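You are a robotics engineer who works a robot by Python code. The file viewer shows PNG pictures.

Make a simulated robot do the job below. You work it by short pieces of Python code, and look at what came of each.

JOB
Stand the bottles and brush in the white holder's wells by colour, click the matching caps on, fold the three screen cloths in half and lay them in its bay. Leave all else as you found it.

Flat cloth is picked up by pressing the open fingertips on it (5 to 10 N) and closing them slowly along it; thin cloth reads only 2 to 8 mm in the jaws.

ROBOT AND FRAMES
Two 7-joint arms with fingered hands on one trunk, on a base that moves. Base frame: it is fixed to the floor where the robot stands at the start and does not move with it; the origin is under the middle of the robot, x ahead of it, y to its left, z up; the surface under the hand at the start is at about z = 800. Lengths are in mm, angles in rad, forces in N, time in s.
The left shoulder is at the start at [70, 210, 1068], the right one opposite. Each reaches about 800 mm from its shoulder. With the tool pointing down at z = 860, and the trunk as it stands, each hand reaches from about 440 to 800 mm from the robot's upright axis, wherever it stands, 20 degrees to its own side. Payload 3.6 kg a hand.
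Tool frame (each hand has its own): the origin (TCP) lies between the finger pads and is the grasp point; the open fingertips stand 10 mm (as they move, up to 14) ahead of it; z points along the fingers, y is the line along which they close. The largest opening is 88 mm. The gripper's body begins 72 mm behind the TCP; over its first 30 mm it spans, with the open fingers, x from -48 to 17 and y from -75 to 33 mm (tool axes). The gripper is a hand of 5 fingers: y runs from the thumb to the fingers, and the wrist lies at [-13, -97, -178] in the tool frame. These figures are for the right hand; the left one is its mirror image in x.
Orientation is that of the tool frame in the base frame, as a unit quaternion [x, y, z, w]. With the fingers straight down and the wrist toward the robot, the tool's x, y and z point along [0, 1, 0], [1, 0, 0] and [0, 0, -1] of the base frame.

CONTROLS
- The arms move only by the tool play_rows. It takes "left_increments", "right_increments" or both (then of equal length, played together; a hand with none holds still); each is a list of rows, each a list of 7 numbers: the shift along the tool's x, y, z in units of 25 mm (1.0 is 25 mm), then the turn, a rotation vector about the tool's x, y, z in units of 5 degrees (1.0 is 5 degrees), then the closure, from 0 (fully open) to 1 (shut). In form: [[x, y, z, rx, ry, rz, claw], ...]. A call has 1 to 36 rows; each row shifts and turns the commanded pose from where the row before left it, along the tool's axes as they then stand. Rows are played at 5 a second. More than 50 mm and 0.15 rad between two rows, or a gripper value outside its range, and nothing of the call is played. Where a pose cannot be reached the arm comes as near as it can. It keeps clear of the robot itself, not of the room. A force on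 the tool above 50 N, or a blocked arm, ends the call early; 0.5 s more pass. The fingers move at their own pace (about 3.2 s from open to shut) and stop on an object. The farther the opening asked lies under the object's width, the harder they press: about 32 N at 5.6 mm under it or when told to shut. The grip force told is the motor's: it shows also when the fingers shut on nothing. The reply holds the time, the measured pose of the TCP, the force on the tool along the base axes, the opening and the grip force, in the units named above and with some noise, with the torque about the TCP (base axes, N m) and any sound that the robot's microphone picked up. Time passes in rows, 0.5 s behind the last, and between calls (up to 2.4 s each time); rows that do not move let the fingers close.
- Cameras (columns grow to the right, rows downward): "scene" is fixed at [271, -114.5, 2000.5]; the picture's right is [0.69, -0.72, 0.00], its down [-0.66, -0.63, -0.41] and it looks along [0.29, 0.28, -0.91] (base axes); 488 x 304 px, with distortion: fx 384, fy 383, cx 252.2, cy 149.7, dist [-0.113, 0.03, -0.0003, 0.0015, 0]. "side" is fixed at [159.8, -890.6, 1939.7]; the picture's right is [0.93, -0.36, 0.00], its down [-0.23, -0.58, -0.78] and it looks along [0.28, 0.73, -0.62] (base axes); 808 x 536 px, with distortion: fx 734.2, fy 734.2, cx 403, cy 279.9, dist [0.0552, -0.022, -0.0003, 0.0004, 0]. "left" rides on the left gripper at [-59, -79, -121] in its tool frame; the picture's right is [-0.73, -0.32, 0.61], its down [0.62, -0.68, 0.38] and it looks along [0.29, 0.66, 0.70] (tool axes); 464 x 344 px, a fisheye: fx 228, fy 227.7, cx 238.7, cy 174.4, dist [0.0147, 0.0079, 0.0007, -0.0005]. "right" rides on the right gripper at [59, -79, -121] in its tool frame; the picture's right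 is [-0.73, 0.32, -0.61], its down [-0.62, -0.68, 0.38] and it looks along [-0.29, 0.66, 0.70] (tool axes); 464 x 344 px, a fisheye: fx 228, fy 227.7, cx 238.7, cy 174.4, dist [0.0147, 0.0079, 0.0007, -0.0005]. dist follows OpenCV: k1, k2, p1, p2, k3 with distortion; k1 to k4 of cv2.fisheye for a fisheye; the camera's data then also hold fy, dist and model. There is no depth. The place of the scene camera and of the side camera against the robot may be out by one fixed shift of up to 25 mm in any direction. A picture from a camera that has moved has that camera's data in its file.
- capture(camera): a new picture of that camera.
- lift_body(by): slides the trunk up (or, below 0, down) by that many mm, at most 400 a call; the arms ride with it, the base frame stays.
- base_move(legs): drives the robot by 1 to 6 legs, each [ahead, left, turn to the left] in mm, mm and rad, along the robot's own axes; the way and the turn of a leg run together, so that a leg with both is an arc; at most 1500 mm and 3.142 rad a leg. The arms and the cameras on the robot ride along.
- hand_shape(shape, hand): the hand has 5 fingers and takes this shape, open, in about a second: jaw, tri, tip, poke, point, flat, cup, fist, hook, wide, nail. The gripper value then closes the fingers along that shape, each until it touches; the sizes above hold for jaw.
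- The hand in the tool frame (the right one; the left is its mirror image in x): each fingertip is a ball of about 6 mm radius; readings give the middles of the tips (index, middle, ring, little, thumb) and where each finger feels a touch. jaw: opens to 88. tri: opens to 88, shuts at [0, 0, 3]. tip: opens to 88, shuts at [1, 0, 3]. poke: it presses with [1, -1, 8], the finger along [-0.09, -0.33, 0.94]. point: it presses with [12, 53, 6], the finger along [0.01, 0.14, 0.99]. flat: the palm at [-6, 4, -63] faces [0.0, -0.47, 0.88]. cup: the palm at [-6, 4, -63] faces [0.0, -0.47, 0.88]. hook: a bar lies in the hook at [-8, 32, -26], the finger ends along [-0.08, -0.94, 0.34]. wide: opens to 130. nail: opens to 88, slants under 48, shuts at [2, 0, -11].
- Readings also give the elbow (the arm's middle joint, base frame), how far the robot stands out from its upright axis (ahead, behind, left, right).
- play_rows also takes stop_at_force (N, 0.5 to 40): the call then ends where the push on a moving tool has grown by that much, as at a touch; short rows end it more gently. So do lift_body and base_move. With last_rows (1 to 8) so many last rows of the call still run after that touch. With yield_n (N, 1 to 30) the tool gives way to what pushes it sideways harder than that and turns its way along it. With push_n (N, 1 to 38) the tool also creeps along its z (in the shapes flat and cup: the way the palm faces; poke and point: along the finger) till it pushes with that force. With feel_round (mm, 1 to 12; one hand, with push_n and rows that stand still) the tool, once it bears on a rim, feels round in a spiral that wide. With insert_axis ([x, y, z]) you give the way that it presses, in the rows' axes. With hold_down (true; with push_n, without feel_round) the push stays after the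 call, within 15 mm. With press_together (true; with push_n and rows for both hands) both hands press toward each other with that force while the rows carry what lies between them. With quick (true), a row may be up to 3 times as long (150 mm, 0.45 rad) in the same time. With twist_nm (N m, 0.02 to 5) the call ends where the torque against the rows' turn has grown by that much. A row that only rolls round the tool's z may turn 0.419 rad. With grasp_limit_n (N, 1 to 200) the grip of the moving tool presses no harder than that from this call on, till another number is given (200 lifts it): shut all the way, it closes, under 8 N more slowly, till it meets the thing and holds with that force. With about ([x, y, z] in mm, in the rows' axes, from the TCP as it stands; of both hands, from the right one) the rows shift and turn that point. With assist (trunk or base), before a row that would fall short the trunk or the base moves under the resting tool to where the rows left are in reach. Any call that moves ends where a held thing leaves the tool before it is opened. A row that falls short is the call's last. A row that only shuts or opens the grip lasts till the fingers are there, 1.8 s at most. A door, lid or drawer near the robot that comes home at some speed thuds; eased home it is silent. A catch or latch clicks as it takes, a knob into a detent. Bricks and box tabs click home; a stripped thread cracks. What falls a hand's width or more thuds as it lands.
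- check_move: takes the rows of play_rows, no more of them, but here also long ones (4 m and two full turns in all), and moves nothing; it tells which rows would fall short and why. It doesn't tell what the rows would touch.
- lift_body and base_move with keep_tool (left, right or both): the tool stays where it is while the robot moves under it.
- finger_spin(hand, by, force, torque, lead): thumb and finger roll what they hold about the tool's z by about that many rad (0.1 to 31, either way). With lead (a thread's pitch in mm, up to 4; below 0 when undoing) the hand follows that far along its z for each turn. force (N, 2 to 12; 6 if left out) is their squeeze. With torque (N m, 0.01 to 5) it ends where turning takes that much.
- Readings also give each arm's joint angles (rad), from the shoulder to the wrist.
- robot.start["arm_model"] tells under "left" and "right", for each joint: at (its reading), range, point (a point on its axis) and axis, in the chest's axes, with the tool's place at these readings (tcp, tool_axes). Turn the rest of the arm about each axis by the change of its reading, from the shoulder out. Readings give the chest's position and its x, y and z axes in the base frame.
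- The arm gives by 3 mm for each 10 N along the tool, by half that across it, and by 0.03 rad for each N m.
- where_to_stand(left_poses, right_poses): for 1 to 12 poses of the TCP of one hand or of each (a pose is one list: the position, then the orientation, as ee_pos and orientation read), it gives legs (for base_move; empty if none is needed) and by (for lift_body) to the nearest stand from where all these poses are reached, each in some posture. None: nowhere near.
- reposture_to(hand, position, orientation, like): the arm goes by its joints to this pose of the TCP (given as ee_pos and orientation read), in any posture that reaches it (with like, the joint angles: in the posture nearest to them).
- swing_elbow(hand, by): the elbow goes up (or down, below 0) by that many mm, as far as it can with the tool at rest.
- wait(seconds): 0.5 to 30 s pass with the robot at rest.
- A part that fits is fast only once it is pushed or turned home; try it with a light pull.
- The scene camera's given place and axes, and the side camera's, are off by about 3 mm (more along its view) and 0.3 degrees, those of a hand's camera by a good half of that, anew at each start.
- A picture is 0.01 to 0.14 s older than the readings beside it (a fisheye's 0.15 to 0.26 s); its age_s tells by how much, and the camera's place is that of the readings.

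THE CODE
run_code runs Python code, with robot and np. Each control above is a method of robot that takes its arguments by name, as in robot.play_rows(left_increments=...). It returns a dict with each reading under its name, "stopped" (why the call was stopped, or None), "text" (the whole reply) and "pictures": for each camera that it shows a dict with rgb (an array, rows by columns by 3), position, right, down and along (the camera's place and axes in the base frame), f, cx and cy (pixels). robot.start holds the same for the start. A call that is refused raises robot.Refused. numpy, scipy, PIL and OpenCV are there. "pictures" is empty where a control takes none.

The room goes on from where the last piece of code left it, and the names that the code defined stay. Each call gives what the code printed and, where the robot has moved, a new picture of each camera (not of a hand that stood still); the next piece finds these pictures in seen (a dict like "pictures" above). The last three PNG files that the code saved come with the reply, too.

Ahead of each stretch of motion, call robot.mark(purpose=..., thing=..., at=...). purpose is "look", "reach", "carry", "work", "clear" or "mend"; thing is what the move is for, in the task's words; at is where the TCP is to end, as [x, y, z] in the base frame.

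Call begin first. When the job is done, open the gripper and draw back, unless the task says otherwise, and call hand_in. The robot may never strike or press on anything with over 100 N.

Request:
begin()

```text
The code runs in /workdir/runs/start0.
time: 0.0
left_ee_pos: [417.1, 371.4, 1039.6]
left_orientation: [0.707, 0.707, -0.001, 0.0]
left_force: [0.0, 0.0, 0.0]
left_torque: [0.0, 0.0, 0.0]
left_finger_gap: 87.6
left_finger_force: 0.0
left_shape: jaw
left_fingertips: [[-4.7, 48.4, 2.0], [8.7, 49.6, 3.3], [23.0, 50.3, 0.2], [36.2, 47.8, -15.9], [0.2, -50.3, 1.7]]
left_joint angles: [0.483, 1.693, -0.009, 2.143, 1.58, -1.361, 0.581]
left_elbow: [79.0, 515.0, 1114.0]
right_ee_pos: [567.3, -28.6, 1014.5]
right_orientation: [0.707, 0.707, -0.001, 0.0]
right_force: [0.0, 0.0, 0.0]
right_torque: [0.0, 0.0, 0.0]
right_finger_gap: 87.6
right_finger_force: 0.0
right_shape: jaw
right_fingertips: [[4.9, 48.7, 2.0], [-9.2, 49.5, 2.6], [-22.9, 49.8, -0.7], [-35.4, 48.0, -16.3], [0.4, -49.5, 0.9]]
right_joint angles: [1.927, 0.414, -1.635, 1.644, -1.852, 1.414, -1.88]
right_elbow: [345.0, -307.0, 1168.0]
trunk travel left (down, up): [-604.0, 336.0]
robot x, y, heading: [-3.0, -3.2, 0.004]
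stands out: [630.0, 270.0, 580.0, 370.0]
chest position: [2.5, 1.3, 1067.8]
chest axes: [[1.0, 0.0, -0.0024], [0.0, 1.0, -0.0012], [0.0024, 0.0012, 1.0]]
at 0 s; pictures: scene, right, left, side
```

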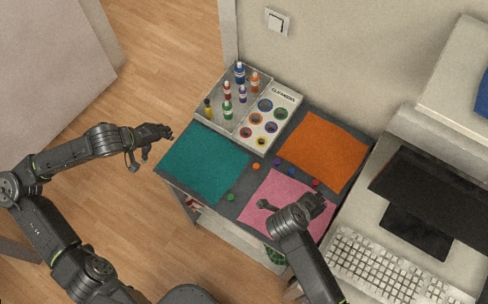

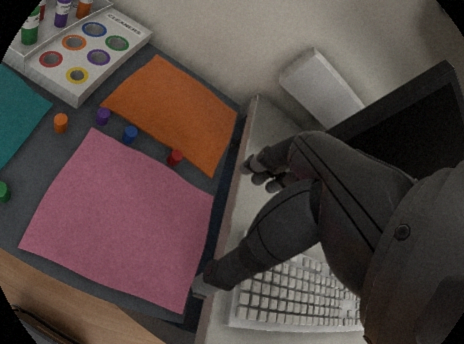

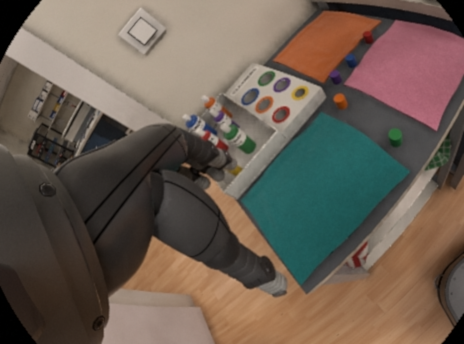

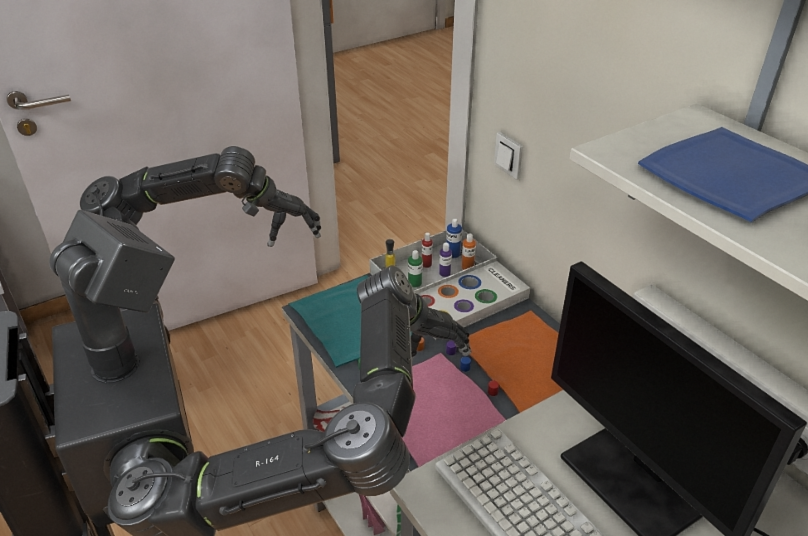

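```python
import numpy as np, cv2, os
from PIL import Image
print(robot.start.keys())
P0=robot.start['pictures']
for k,v in P0.items():
    print(k,{a:(b if a!='rgb' else b.shape) for a,b in v.items()})
print(robot.start['arm_model'])
def crop(p,x0,y0,x1,y1,s,name):
    im=p['rgb'][y0:y1,x0:x1]
    im=cv2.resize(im,None,fx=s,fy=s,interpolation=cv2.INTER_CUBIC)
    Image.fromarray(im).save(name)
crop(P0['scene'],140,40,390,280,5,'a.png')
crop(P0['side'],270,190,600,500,4,'b.png')
crop(P0['right'],0,0,270,344,4,'c.png')
```

```text
dict_keys(['stopped', 'text', 'time', 'left_ee_pos', 'left_orientation', 'left_force', 'left_torque', 'left_finger_gap', 'left_finger_force', 'left_shape', 'left_fingertips', 'left_joint angles', 'left_elbow', 'right_ee_pos', 'right_orientation', 'right_force', 'right_torque', 'right_finger_gap', 'right_finger_force', 'right_shape', 'right_fingertips', 'right_joint angles', 'right_elbow', 'trunk travel left (down, up)', 'robot x, y, heading', 'stands out', 'chest position', 'chest axes', 'pictures', 'arm_model'])
scene {'position': array([ 271. , -114.5, 2000.5]), 'right': array([ 0.6928, -0.7212,  0.    ]), 'down': array([-0.6585, -0.6325, -0.4078]), 'along': array([ 0.2941,  0.2825, -0.9131]), 'f': 384.0, 'cx': 252.2, 'cy': 149.7, 'fy': 383.0, 'dist': array([-0.113 ,  0.03  , -0.0003,  0.0015,  0.    ]), 'model': 'radial', 'age_s': 0.08, 'rgb': (304, 488, 3)}
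right {'position': array([ 488.5,   29.1, 1133.9]), 'right': array([ 0.324 , -0.7255,  0.6073]), 'down': array([-0.682 , -0.6239, -0.3815]), 'along': array([ 0.6556, -0.2905, -0.6969]), 'f': 228.0, 'cx': 238.7, 'cy': 174.4, 'fy': 227.7, 'dist': array([ 0.0147,  0.0079,  0.0007, -0.0005]), 'model': 'fisheye', 'age_s': 0.219, 'rgb': (344, 464, 3)}
left {'position': array([ 338.3,  312.6, 1160.5]), 'right': array([-0.3247, -0.7262, -0.6059]), 'down': array([-0.6819,  0.6237, -0.3821]), 'along': array([ 0.6554,  0.2891, -0.6978]), 'f': 228.0, 'cx': 238.7, 'cy': 174.4, 'fy': 227.7, 'dist': array([ 0.0147,  0.0079,  0.0007, -0.0005]), 'model': 'fisheye', 'age_s': 0.234, 'rgb': (344, 464, 3)}
side {'position': array([ 159.8, -890.6, 1939.7]), 'right': array([ 0.9317, -0.3633,  0.    ]), 'down': array([-0.2262, -0.5801, -0.7825]), 'along': array([ 0.2843,  0.729 , -0.6227]), 'f': 734.2, 'cx': 403.0, 'cy': 279.9, 'fy': 734.2, 'dist': array([ 0.0552, -0.022 , -0.0003,  0.0004,  0.    ]), 'model': 'radial', 'age_s': 0.094, 'rgb': (536, 808, 3)}
{'left': {'at': [0.48398, 1.69262, -0.00908, 2.14344, 1.57987, -1.36136, 0.58137], 'range': [[-1.15192, 2.96706], [-0.40143, 2.56563], [-2.56563, 2.56563], [0.03491, 2.51327], [-2.86234, 2.86234], [-1.41372, 1.41372], [-3.00197, 3.00197]], 'point': [[67.5, 141.0, 0.5], [67.5, 209.0, 0.6], [62.2, 300.3, 10.6], [75.9, 513.4, 47.3], [160.9, 487.6, 87.7], [314.9, 381.2, 152.5], [348.1, 381.3, 108.7]], 'axis': [[0.0, -1.0, -0.0012], [0.884, -0.0006, 0.4675], [0.0568, -0.9925, -0.1086], [0.456, 0.1226, -0.8815], [-0.7772, 0.5373, -0.3273], [-0.4376, -0.8355, -0.3323], [-0.6038, -0.0008, 0.7972]], 'slides': [False, False, False, False, False, False, False], 'tcp': [412.2, 368.8, -25.1], 'tool_axes': [[-0.0002, 1.0, 0.0008], [1.0, 0.0002, 0.0025], [0.0025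, 0.0008, -1.0]]}, 'right': {'at': [1.92719, 0.41312, -1.6359, 1.64462, -1.85249, 1.41284, -1.87989], 'range': [[-1.15192, 2.96706], [-0.40143, 2.56563], [-2.56563, 2.56563], [0.03491, 2.51327], [-2.86234, 2.86234], [-1.41372, 1.41372], [-3.00197, 3.00197]], 'point': [[67.5, -143.7, 0.1], [67.5, -211.6, 0.0], [146.4, -248.6, 29.6], [342.1, -308.3, 100.9], [399.0, -230.3, 115.7], [465.0, -43.9, 127.0], [498.3, -43.9, 83.2]], 'axis': [[0.0, -1.0, -0.0012], [0.3511, 0.0012, -0.9363], [0.8576, -0.4018, 0.3211], [-0.3259, 0.0585, 0.9436], [0.3336, 0.941, 0.0569], [-0.7591, 0.3039, -0.5756], [0.6045, 0.001, -0.7966]], 'slides': [False, False, False, False, False, False, False], 'tcp': [562.5, -31.1, -50.5], 'tool_axes': [[-0.0009, 1.0, 0.0006], [1.0, 0.0009, 0.0033], [0.0033, 0.0006, -1.0]]}}
at 0 s; pictures: a.png, b.png, c.png
```

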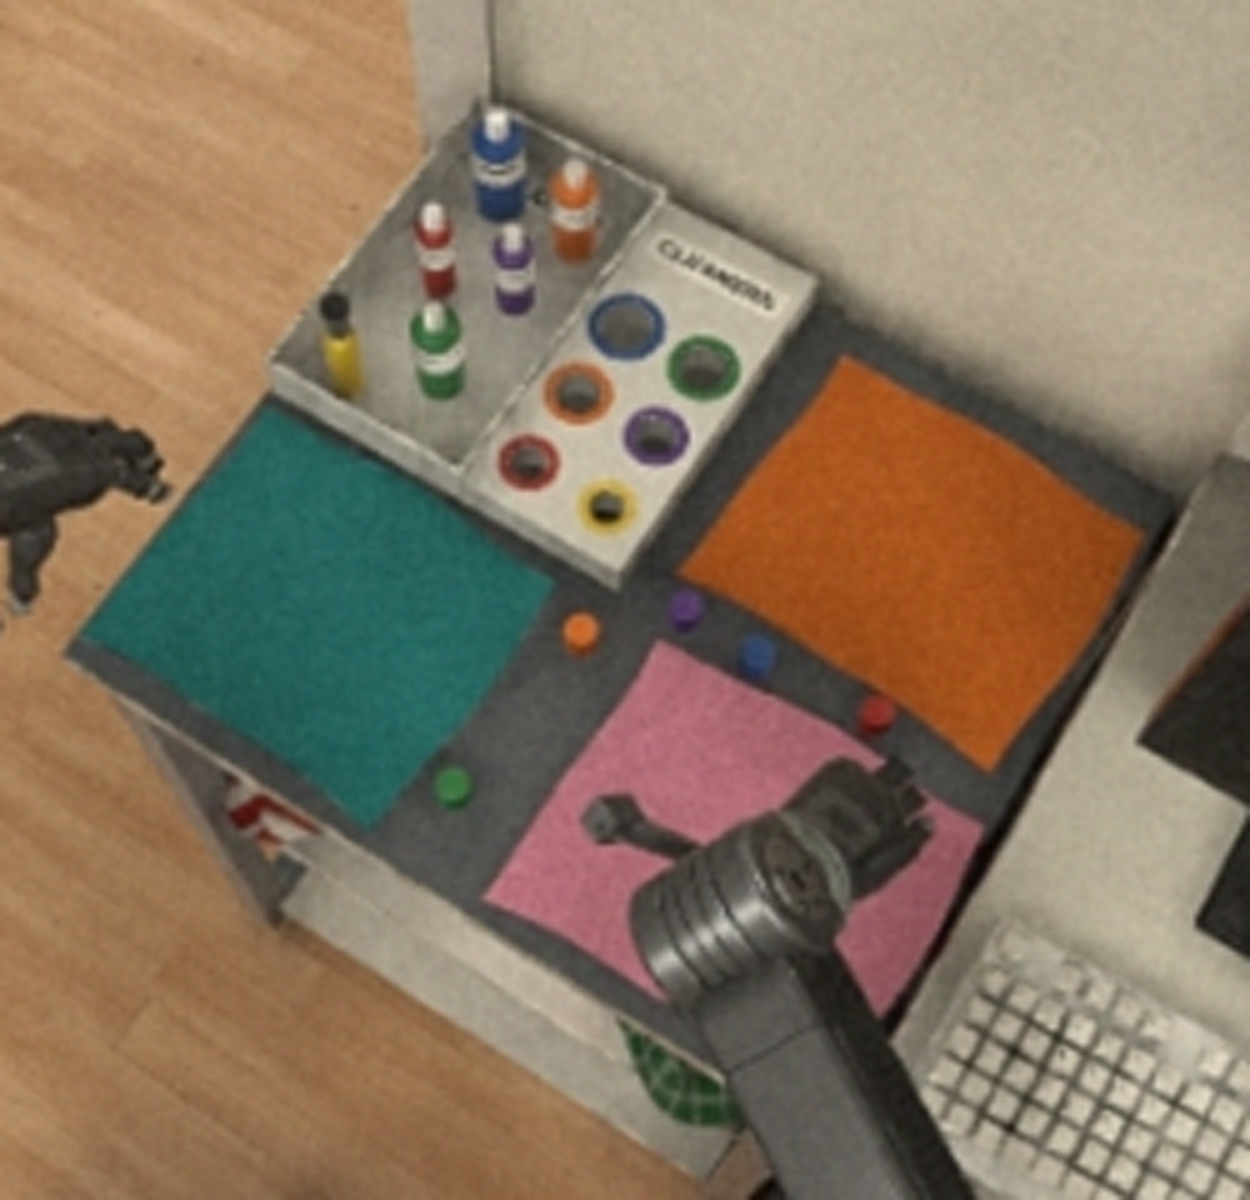

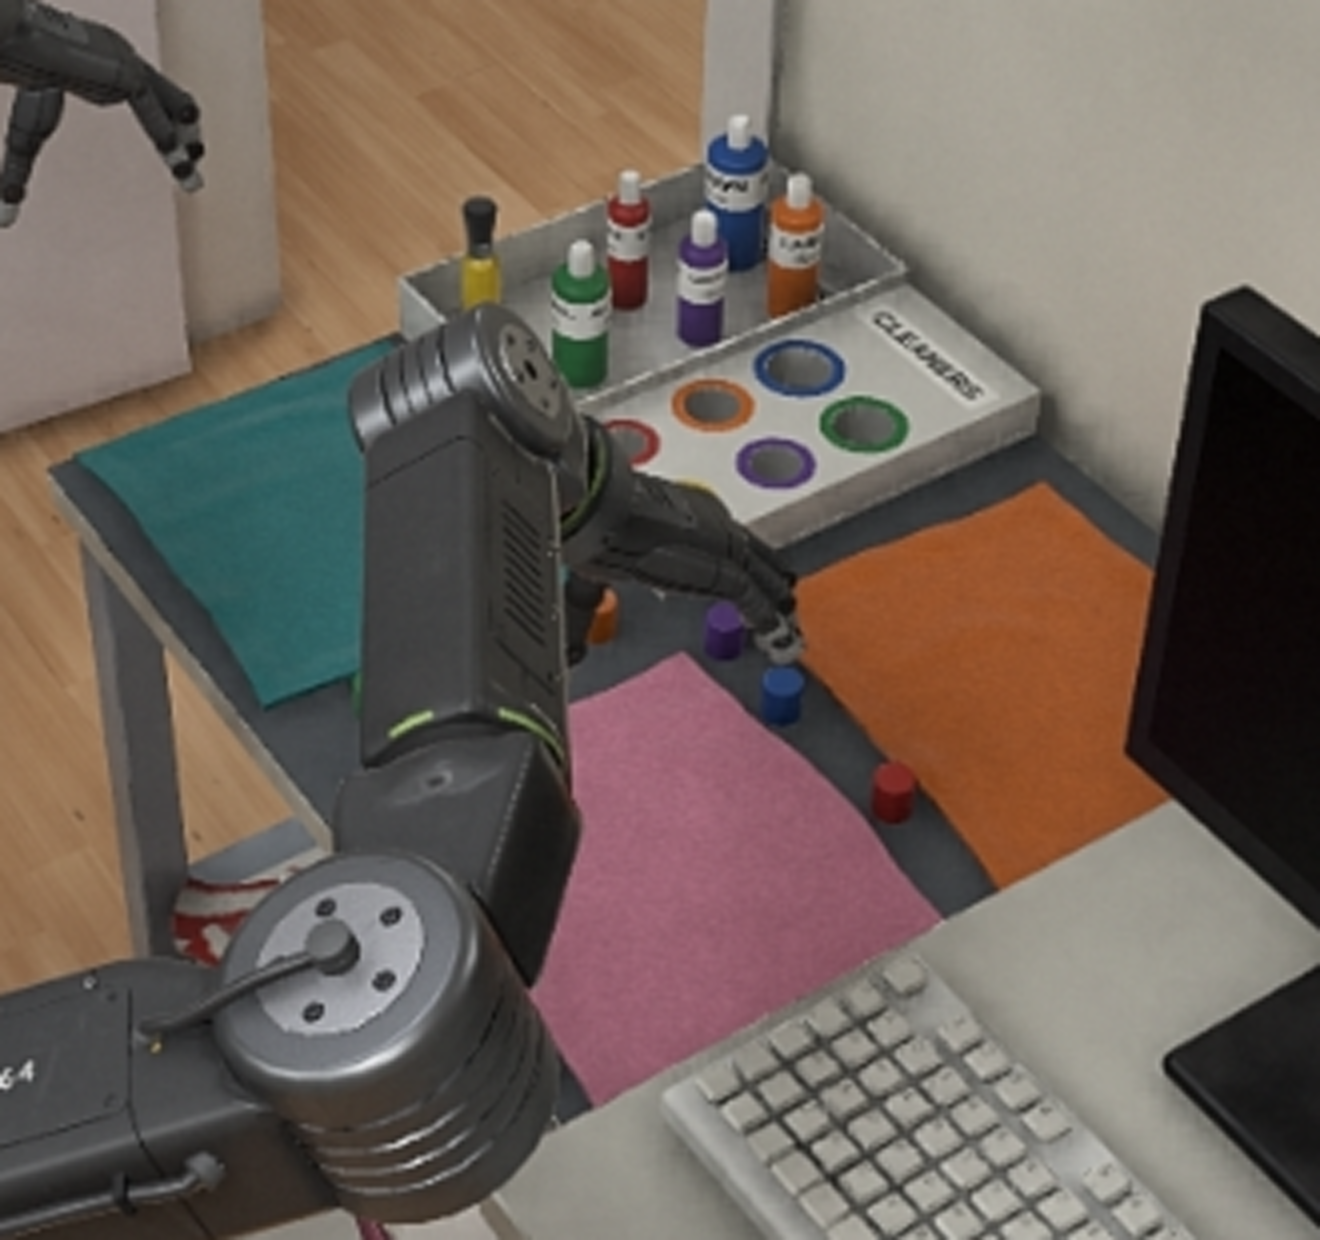

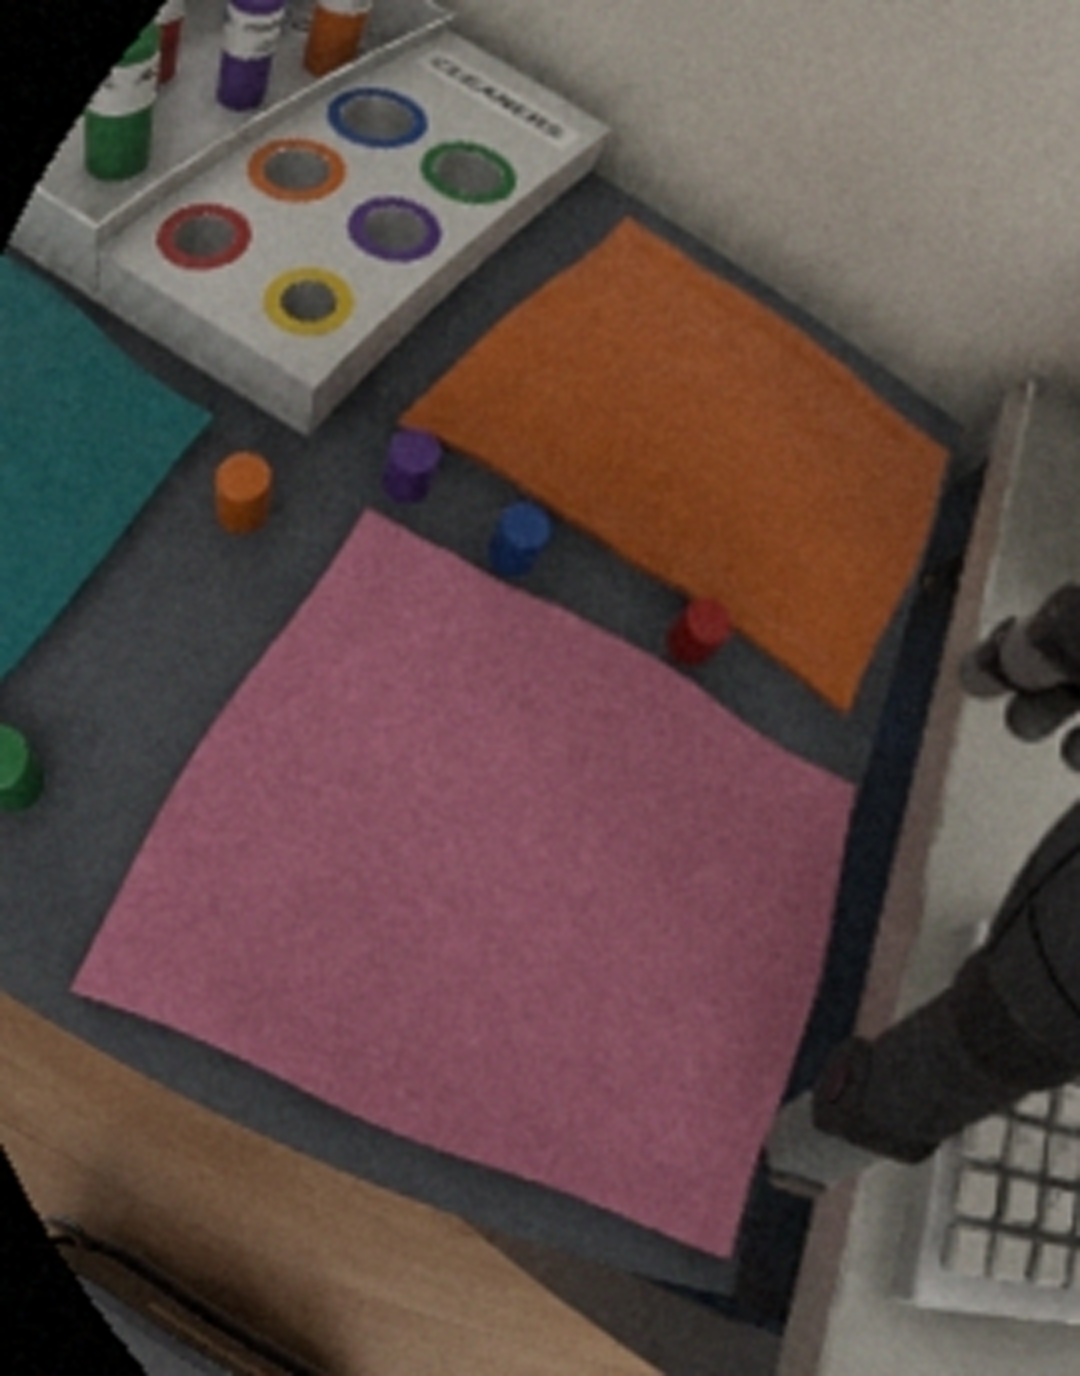

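```python
from scipy.spatial.transform import Rotation as Rot
from scipy.optimize import least_squares
import pickle
def camR(p): 
    R=np.array([p['right'],p['down'],p['along']],float)
    U,S,Vt=np.linalg.svd(R); return U@Vt
def proj(p,X):
    X=np.atleast_2d(np.array(X,float))
    c=(X-p['position'])@camR(p).T
    d=p['dist']
    if p['model']=='fisheye':
        r=np.hypot(c[:,0],c[:,1]); th=np.arctan2(r,c[:,2])
        td=th*(1+d[0]*th**2+d[1]*th**4+d[2]*th**6+d[3]*th**8)
        x=c[:,0]/np.maximum(r,1e-9)*td; y=c[:,1]/np.maximum(r,1e-9)*td
    else:
        a=c[:,0]/c[:,2]; b=c[:,1]/c[:,2]; r2=a*a+b*b
        k=1+d[0]*r2+d[1]*r2**2+d[4]*r2**3
        x=a*k+2*d[2]*a*b+d[3]*(r2+2*a*a); y=b*k+d[2]*(r2+2*b*b)+2*d[3]*a*b
    return np.stack([p['f']*x+p['cx'],p['fy']*y+p['cy']],1)
def ray(p,uv):
    uv=np.atleast_2d(np.array(uv,float))
    x=(uv[:,0]-p['cx'])/p['f']; y=(uv[:,1]-p['cy'])/p['fy']; d=p['dist']
    if p['model']=='fisheye':
        td=np.hypot(x,y); th=td.copy()
        for _ in range(20): th=td/(1+d[0]*th**2+d[1]*th**4+d[2]*th**6+d[3]*th**8)
        s=np.sin(th)/np.maximum(td,1e-9)
        c=np.stack([x*s,y*s,np.cos(th)],1)
    else:
        a=x.copy(); b=y.copy()
        for _ in range(30):
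            r2=a*a+b*b;k=1+d[0]*r2+d[1]*r2**2+d[4]*r2**3
            a,b=(x-2*d[2]*a*b-d[3]*(r2+2*a*a))/k,(y-d[2]*(r2+2*b*b)-2*d[3]*a*b)/k
        c=np.stack([a,b,np.ones_like(a)],1); c/=np.linalg.norm(c,axis=1)[:,None]
    return c@camR(p)
def onz(p,uv,z):
    r=ray(p,uv); t=(z-p['position'][2])/r[:,2]
    return p['position']+r*t[:,None]
def tri(obs):
    A=np.zeros((3,3));b=np.zeros(3)
    for p,uv in obs:
        r=ray(p,uv)[0];M=np.eye(3)-np.outer(r,r);A+=M;b+=M@p['position']
    X=np.linalg.solve(A,b)
    f=lambda X:np.concatenate([proj(p,X)[0]-uv for p,uv in obs])
    s=least_squares(f,X)
    return s.x,s.fun
def avgcap(cam,n=6):
    ps=[robot.capture(camera=cam)['pictures'][cam] for _ in range(n)]
    p=dict(ps[-1]); p['rgb']=np.clip(np.mean([q['rgb'].astype(float) for q in ps],0)+.5,0,255).astype(np.uint8)
    for k in ['position','right','down','along']: p[k]=np.mean([q[k] for q in ps],0)
    return p
r=robot.capture(camera='scene'); print(r['text'])
A0={c:avgcap(c,8) for c in ['scene','side','left','right']}
print(robot.capture(camera='scene')['text'])
def gcrop(p,x0,y0,x1,y1,s,name,step=10,gain=1.0,pts=None):
    im=np.clip(p['rgb'][y0:y1,x0:x1].astype(float)*gain,0,255).astype(np.uint8)
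    im=cv2.resize(im,None,fx=s,fy=s,interpolation=cv2.INTER_CUBIC)
    im=np.ascontiguousarray(im)
    T=lambda u,v:(int(round((u-x0+.5)*s-.5)),int(round((v-y0+.5)*s-.5)))
    if step:
        for u in range((x0//step+1)*step,x1,step):
            a=T(u,y0); cv2.line(im,(a[0],0),(a[0],8),(255,255,0),1); 
            if u%(2*step)==0: cv2.putText(im,str(u),(a[0]-12,22),0,0.45,(255,255,0),1)
        for v in range((y0//step+1)*step,y1,step):
            a=T(x0,v); cv2.line(im,(0,a[1]),(8,a[1]),(255,255,0),1); 
            if v%(2*step)==0: cv2.putText(im,str(v),(10,a[1]+4),0,0.45,(255,255,0),1)
    if pts is not None:
        for u,v in pts: cv2.circle(im,T(u,v),1,(0,255,255),-1)
    Image.fromarray(im).save(name)
gcrop(A0['scene'],185,50,315,180,9,'a.png')
gcrop(A0['side'],360,205,540,345,7,'b.png')
gcrop(A0['left'],170,0,464,300,4,'c.png',gain=1.3)
```

```text
taken
taken
at 0 s; pictures: a.png, b.png, c.png
```

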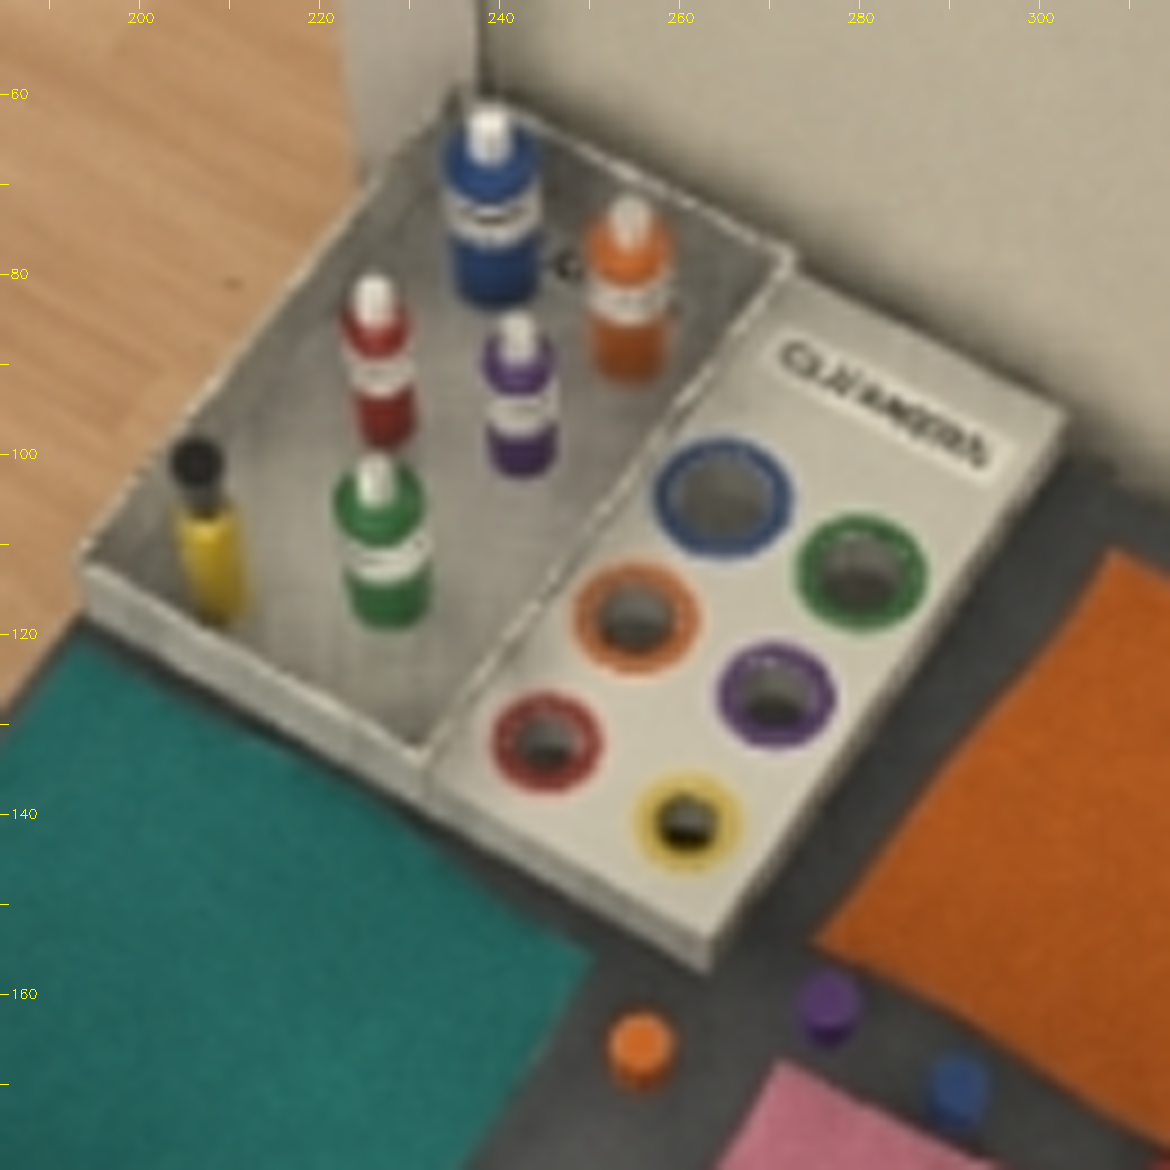

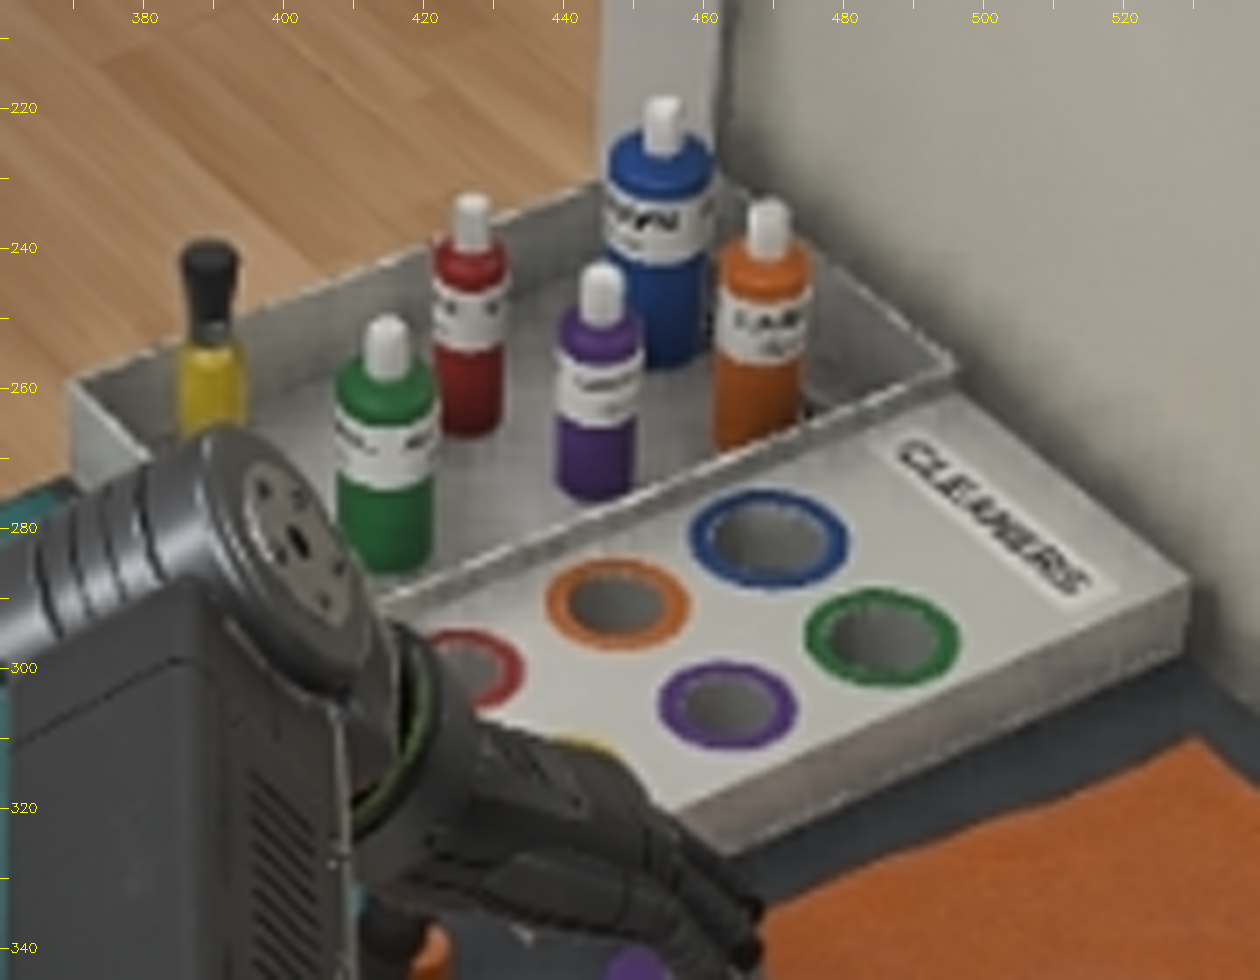

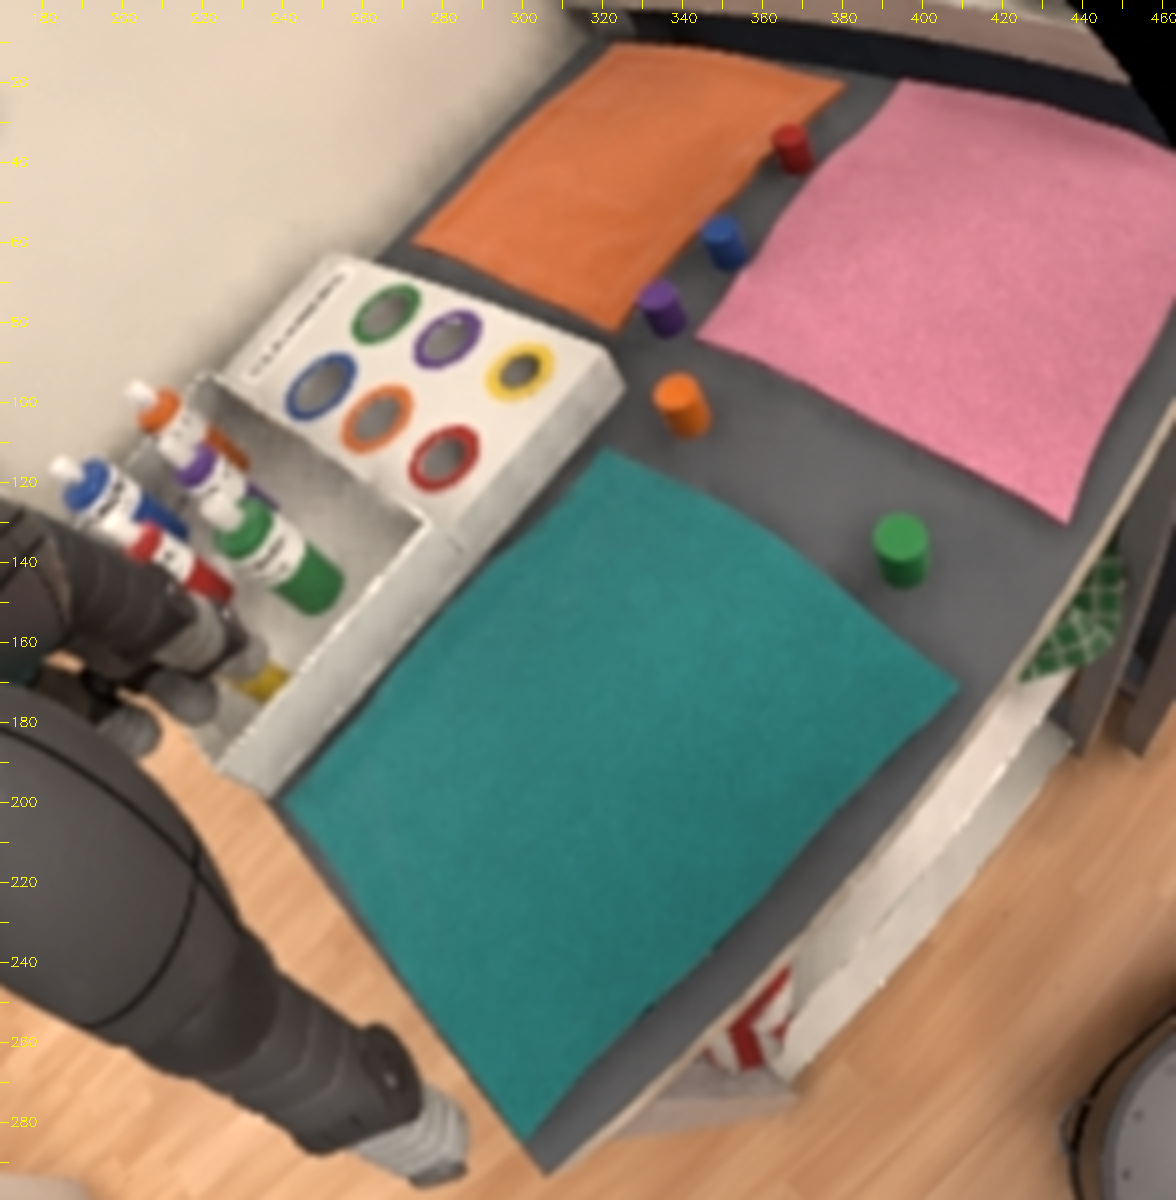

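```python
def U(c,X,Y):
    x0,y0,s=c; return np.array([x0+(X+.5)/s-.5,y0+(Y+.5)/s-.5])
sc=(185,50,9);sd=(360,205,7);lf=(170,0,4);rt=(0,0,4);sc5=(140,40,5);sd4=(270,190,4)
OBS={
'w_blue':dict(scene=U(sc,723,498),side=U(sd,769,540),left=U(lf,321,387),right=U(rt,377,117)),
'w_green':dict(scene=U(sc,861,573),side=U(sd,882,638),left=U(lf,386,314),right=U(rt,468,172)),
'w_orange':dict(scene=U(sc,636,618),side=U(sd,617,604),left=U(lf,377,419),right=U(rt,296,170)),
'w_purple':dict(scene=U(sc,776,696),side=U(sd,727,706),left=U(lf,448,339),right=U(rt,394,229)),
'w_red':dict(scene=U(sc,547,742),left=U(lf,444,458),right=U(rt,204,237)),
'w_yellow':dict(scene=U(sc,688,823),left=U(lf,520,372),right=U(rt,309,302)),
'n_blue':dict(scene=U(sc,488,122),side=U(sd,664,104),left=U(lf,62,467)),
'n_orange':dict(scene=U(sc,630,207),side=U(sd,769,207),left=U(lf,136,390)),
'n_red':dict(scene=U(sc,372,287),side=U(sd,472,201)),
'n_purple':dict(scene=U(sc,517,323),side=U(sd,602,271)),
'n_green':dict(scene=U(sc,375,468),side=U(sd,387,324),left=U(lf,213,508)),
'n_brush':dict(scene=U(sc,197,462),side=U(sd,210,253)),
'c_orange':dict(scene=U(sc,640,1044),left=U(lf,678,394),right=U(rt,243,477)),
'c_purple':dict(scene=U(sc,830,1000),left=U(lf,658,297),right=U(rt,414,452),side=U(sd4,726,617)),
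'c_blue':dict(scene=U(sc,958,1083),left=U(lf,720,229),right=U(rt,524,527),side=U(sd4,783,682)),
'c_red':dict(scene=U(sc5,878,709),left=U(lf,790,138),right=U(rt,708,622),side=U(sd4,895,777)),
'c_green':dict(scene=U(sc5,452,785),left=U(lf,901,539)),
'teal_fr':dict(scene=U(sc,595,960),left=U(lf,606,448),right=U(rt,212,414)),
'teal_fl':dict(scene=U(sc,82,640),left=U(lf,281,802)),
'teal_nl':dict(scene=U(sc5,80,637),left=U(lf,526,1142),side=U(sd4,73,459)),
'teal_nr':dict(scene=U(sc5,371,829),left=U(lf,961,686),side=U(sd4,266,707)),
'or_nl':dict(scene=U(sc,812,942),left=U(lf,617,331),right=U(rt,400,421)),
'or_fl':dict(scene=U(sc,1114,548),side=U(sd,1197,738),left=U(lf,412,243),right=U(rt,628,217)),
'or_fr':dict(scene=U(sc5,1145,537),left=U(lf,613,43),right=U(rt,949,457)),
'or_nr':dict(scene=U(sc5,990,772),left=U(lf,847,86),right=U(rt,848,714)),
'pk_fl':dict(scene=U(sc,780,1059),left=U(lf,696,339),right=U(rt,367,508),side=U(sd4,683,652)),
'pk_nl':dict(scene=U(sc5,485,899),left=U(lf,1068,524),right=U(rt,72,990)),
'pk_fr':dict(scene=U(sc5,984,827),left=U(lf,903,80),right=U(rt,855,788)),
'h_fr_top':dict(scene=U(sc,1068,413),side=U(sd,1191,579),left=U(lf,332,252),right=U(rt,611,130)),
'h_nr_top':dict(scene=U(sc,709,938),left=U(lf,606,345),right=U(rt,312,393)),
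'h_nr_bot':dict(scene=U(sc,709,973),left=U(lf,626,386),right=U(rt,306,433)),
'bay_nr':dict(scene=U(sc,421,757),left=U(lf,428,525),right=U(rt,98,226)),
'bay_fr':dict(scene=U(sc,793,255),side=U(sd,954,366),right=U(rt,452,16)),
'bay_nl':dict(scene=U(sc,78,562),side=U(sd,72,386),left=U(lf,217,766)),
'cart_nl':dict(scene=U(sc5,64,652),left=U(lf,546,1176),side=U(sd4,49,469)),
}
def adj(p,d):
    q=dict(p); q['position']=p['position']+d[:3]; R=Rot.from_rotvec(d[3:6]).as_matrix()
    for k in ['right','down','along']: q[k]=R@p[k]
    return q
cams=['scene','side','left','right']
names=list(OBS)
X0=np.array([tri([(A0[c],uv) for c,uv in OBS[n].items()])[0] for n in names])
def res(v):
    sh=v[:3]; D=v[3:27].reshape(4,6); X=v[27:].reshape(-1,3); out=[]
    C={}
    for i,c in enumerate(cams):
        d=D[i].copy()
        if i<2: d[:3]+=sh
        C[c]=adj(A0[c],d)
        k=1 if i<2 else .6
        out+=list(D[i,:3]/(3*k))+list(D[i,3:]/(0.005*k))
    out+=list(sh/15)
    for n,x in zip(names,X):
        for c,uv in OBS[n].items(): out+=list((proj(C[c],x)[0]-uv)/0.4)
    res.C=C
    return np.array(out)
s=least_squares(res,np.concatenate([np.zeros(27),X0.ravel()]),loss='soft_l1',x_scale='jac')
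res(s.x);C0=res.C
np.set_printoptions(precision=1,suppress=True,linewidth=150)
print(s.x[:3]); print(s.x[3:27].reshape(4,6)*[1,1,1,1000,1000,1000])
PT=dict(zip(names,s.x[27:].reshape(-1,3)))
for n in names: print(n,PT[n],max(np.abs(proj(C0[c],PT[n])[0]-uv).max() for c,uv in OBS[n].items()).round(2))
```

```text
[ 9.8 -7.   5.1]
[[ 1.2 -0.8  2.1  1.  -0.8 -2.8]
 [-0.8  0.5 -1.7 -1.8  3.9 -3.1]
 [-0.4 -0.  -3.2  0.9  1.2  1.1]
 [ 0.2  0.1  2.7 -0.8 -1.7  1.2]]
w_blue [820.1 329.7 832.4] 0.2
w_green [832.3 267.7 832.5] 0.11
w_orange [757.2 317.1 832.3] 0.1
w_purple [769.  254.7 832.8] 0.11
w_red [694.4 304.2 832.5] 0.16
w_yellow [707.2 242.5 831.8] 0.12
n_blue [846.7 482.1 909.1] 0.8
n_orange [857.1 416.  904.9] 1.07
n_red [765.1 465.  900.2] 0.0
n_purple [793.3 415.3 895.7] 0.07
n_green [709.  407.1 899.2] 0.78
n_brush [659.8 447.9 917. ] 0.17
c_orange [633.2 196.3 821.9] 0.26
c_purple [693.8 157.8 821.7] 0.19
c_blue [701.7 101.1 822.2] 0.17
c_red [725.8  16.8 821.2] 0.33
c_green [497.6 182.3 822.8] 0.26
teal_fr [650.8 237.8 806.3] 0.38
teal_fl [609.9 481.2 804.9] 0.31
teal_nl [398.7 445.3 801.3] 0.26
teal_nr [442.4 203.  803.9] 0.21
or_nl [712.7 181.5 803.9] 0.33
or_fl [923.9 210.8 804.6] 0.14
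or_fr [959.7 -34.7 803. ] 1.66
or_nr [751.2 -63.1 801.7] 0.15
pk_fl [669.4 158.6 804. ] 0.19
pk_nl [460.4 118.  803.3] 0.22
pk_fr [718.4 -83.  804.8] 0.34
h_fr_top [944.7 257.9 831.2] 0.15
h_nr_top [675.6 202.8 835.1] 1.28
h_nr_bot [676.5 204.  803.7] 0.34
bay_nr [655.6 332.1 841.8] 0.46
bay_fr [917.7 382.8 843.2] 0.23
bay_nl [621.5 486.4 844.9] 0.39
cart_nl [383.1 445.4 798.1] 0.31
at 0 s; pictures: none, as the robot has not moved
```

```python
ang=np.arctan2(*(PT['w_blue']-PT['w_red']+PT['w_green']-PT['w_yellow'])[[1,0]]); print(np.degrees(ang))
eu=np.array([np.cos(ang),np.sin(ang),0]);ev=np.array([-np.sin(ang),np.cos(ang),0]);ez=np.array([0,0,1.])
def UV(X): X=np.array(X,float); return np.stack([X@eu,X@ev,X[...,2]],-1)
def W(u,v,z): return u*eu+v*ev+z*ez
for n in names: print(n,UV(PT[n]))
def plan(p,z,u0,u1,v0,v1,s,name=None,gain=1.0,grid=50,pts=None):
    us=np.arange(u1,u0,-1/s);vs=np.arange(v1,v0,-1/s)
    Ug,Vg=np.meshgrid(us,vs,indexing='ij')
    X=Ug[...,None]*eu+Vg[...,None]*ev+z*ez
    uv=proj(p,X.reshape(-1,3)).reshape(len(us),len(vs),2).astype(np.float32)
    im=cv2.remap(p['rgb'],uv[...,0],uv[...,1],cv2.INTER_CUBIC)
    im=np.clip(im*float(gain),0,255).astype(np.uint8)
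    if grid:
        ov=im.copy()
        for u in range(int(np.ceil(u0/grid))*grid,int(u1),grid):
            y=int((u1-u)*s);cv2.line(ov,(0,y),(im.shape[1],y),(255,255,0),1);cv2.putText(im,str(u),(2,y-2),0,.45,(255,255,0),1);cv2.putText(ov,str(u),(2,y-2),0,.45,(255,255,0),1)
        for v in range(int(np.ceil(v0/grid))*grid,int(v1),grid):
            x=int((v1-v)*s);cv2.line(ov,(x,0),(x,im.shape[0]),(255,255,0),1);cv2.putText(im,str(v),(x+2,12),0,.45,(255,255,0),1);cv2.putText(ov,str(v),(x+2,12),0,.45,(255,255,0),1)
        im=cv2.addWeighted(im,.7,ov,.3,0)
    if pts is not None:
        for q in pts: cv2.circle(im,(int((v1-q[1])*s),int((u1-q[0])*s)),2,(0,255,255),-1)
    if name: Image.fromarray(im).save(name)
    return im
plan(C0['scene'],803,400,1050,-320,450,1.7,'a.png')
plan(C0['side'],843,650,1050,40,450,3,'b.png')
gcrop(A0['side'],440,0,808,536,2,'c.png',step=20)
```

```text
11.432340888478455
w_blue [869.1 160.6 832.4]
w_green [868.8  97.4 832.5]
w_orange [805.  160.7 832.3]
w_purple [804.2  97.2 832.8]
w_red [741.  160.5 832.5]
w_yellow [741.2  97.5 831.8]
n_blue [925.5 304.7 909.1]
n_orange [922.5 237.8 904.9]
n_red [842.1 304.1 900.2]
n_purple [859.9 249.9 895.7]
n_green [775.6 258.5 899.2]
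n_brush [735.5 308.2 917. ]
c_orange [659.5  66.9 821.9]
c_purple [711.3  17.1 821.7]
c_blue [707.8 -40.  822.2]
c_red [ 714.8 -127.4  821.2]
c_green [523.9  80.1 822.8]
teal_fr [685.  104.1 806.3]
teal_fl [693.2 350.8 804.9]
teal_nl [479.  357.4 801.3]
teal_nr [473.8 111.3 803.9]
or_nl [734.5  36.6 803.9]
or_fl [947.3  23.5 804.6]
or_fr [ 933.8 -224.2  803. ]
or_nr [ 723.8 -210.8  801.7]
pk_fl [687.6  22.8 804. ]
pk_nl [474.7  24.4 803.3]
pk_fr [ 687.7 -223.7  804.8]
h_fr_top [977.1  65.5 831.2]
h_nr_top [702.3  64.8 835.1]
h_nr_bot [703.5  65.9 803.7]
bay_nr [708.4 195.6 841.8]
bay_fr [975.4 193.3 843.2]
bay_nl [705.6 353.6 844.9]
cart_nl [463.8 360.7 798.1]
at 0 s; pictures: a.png, b.png, c.png
```

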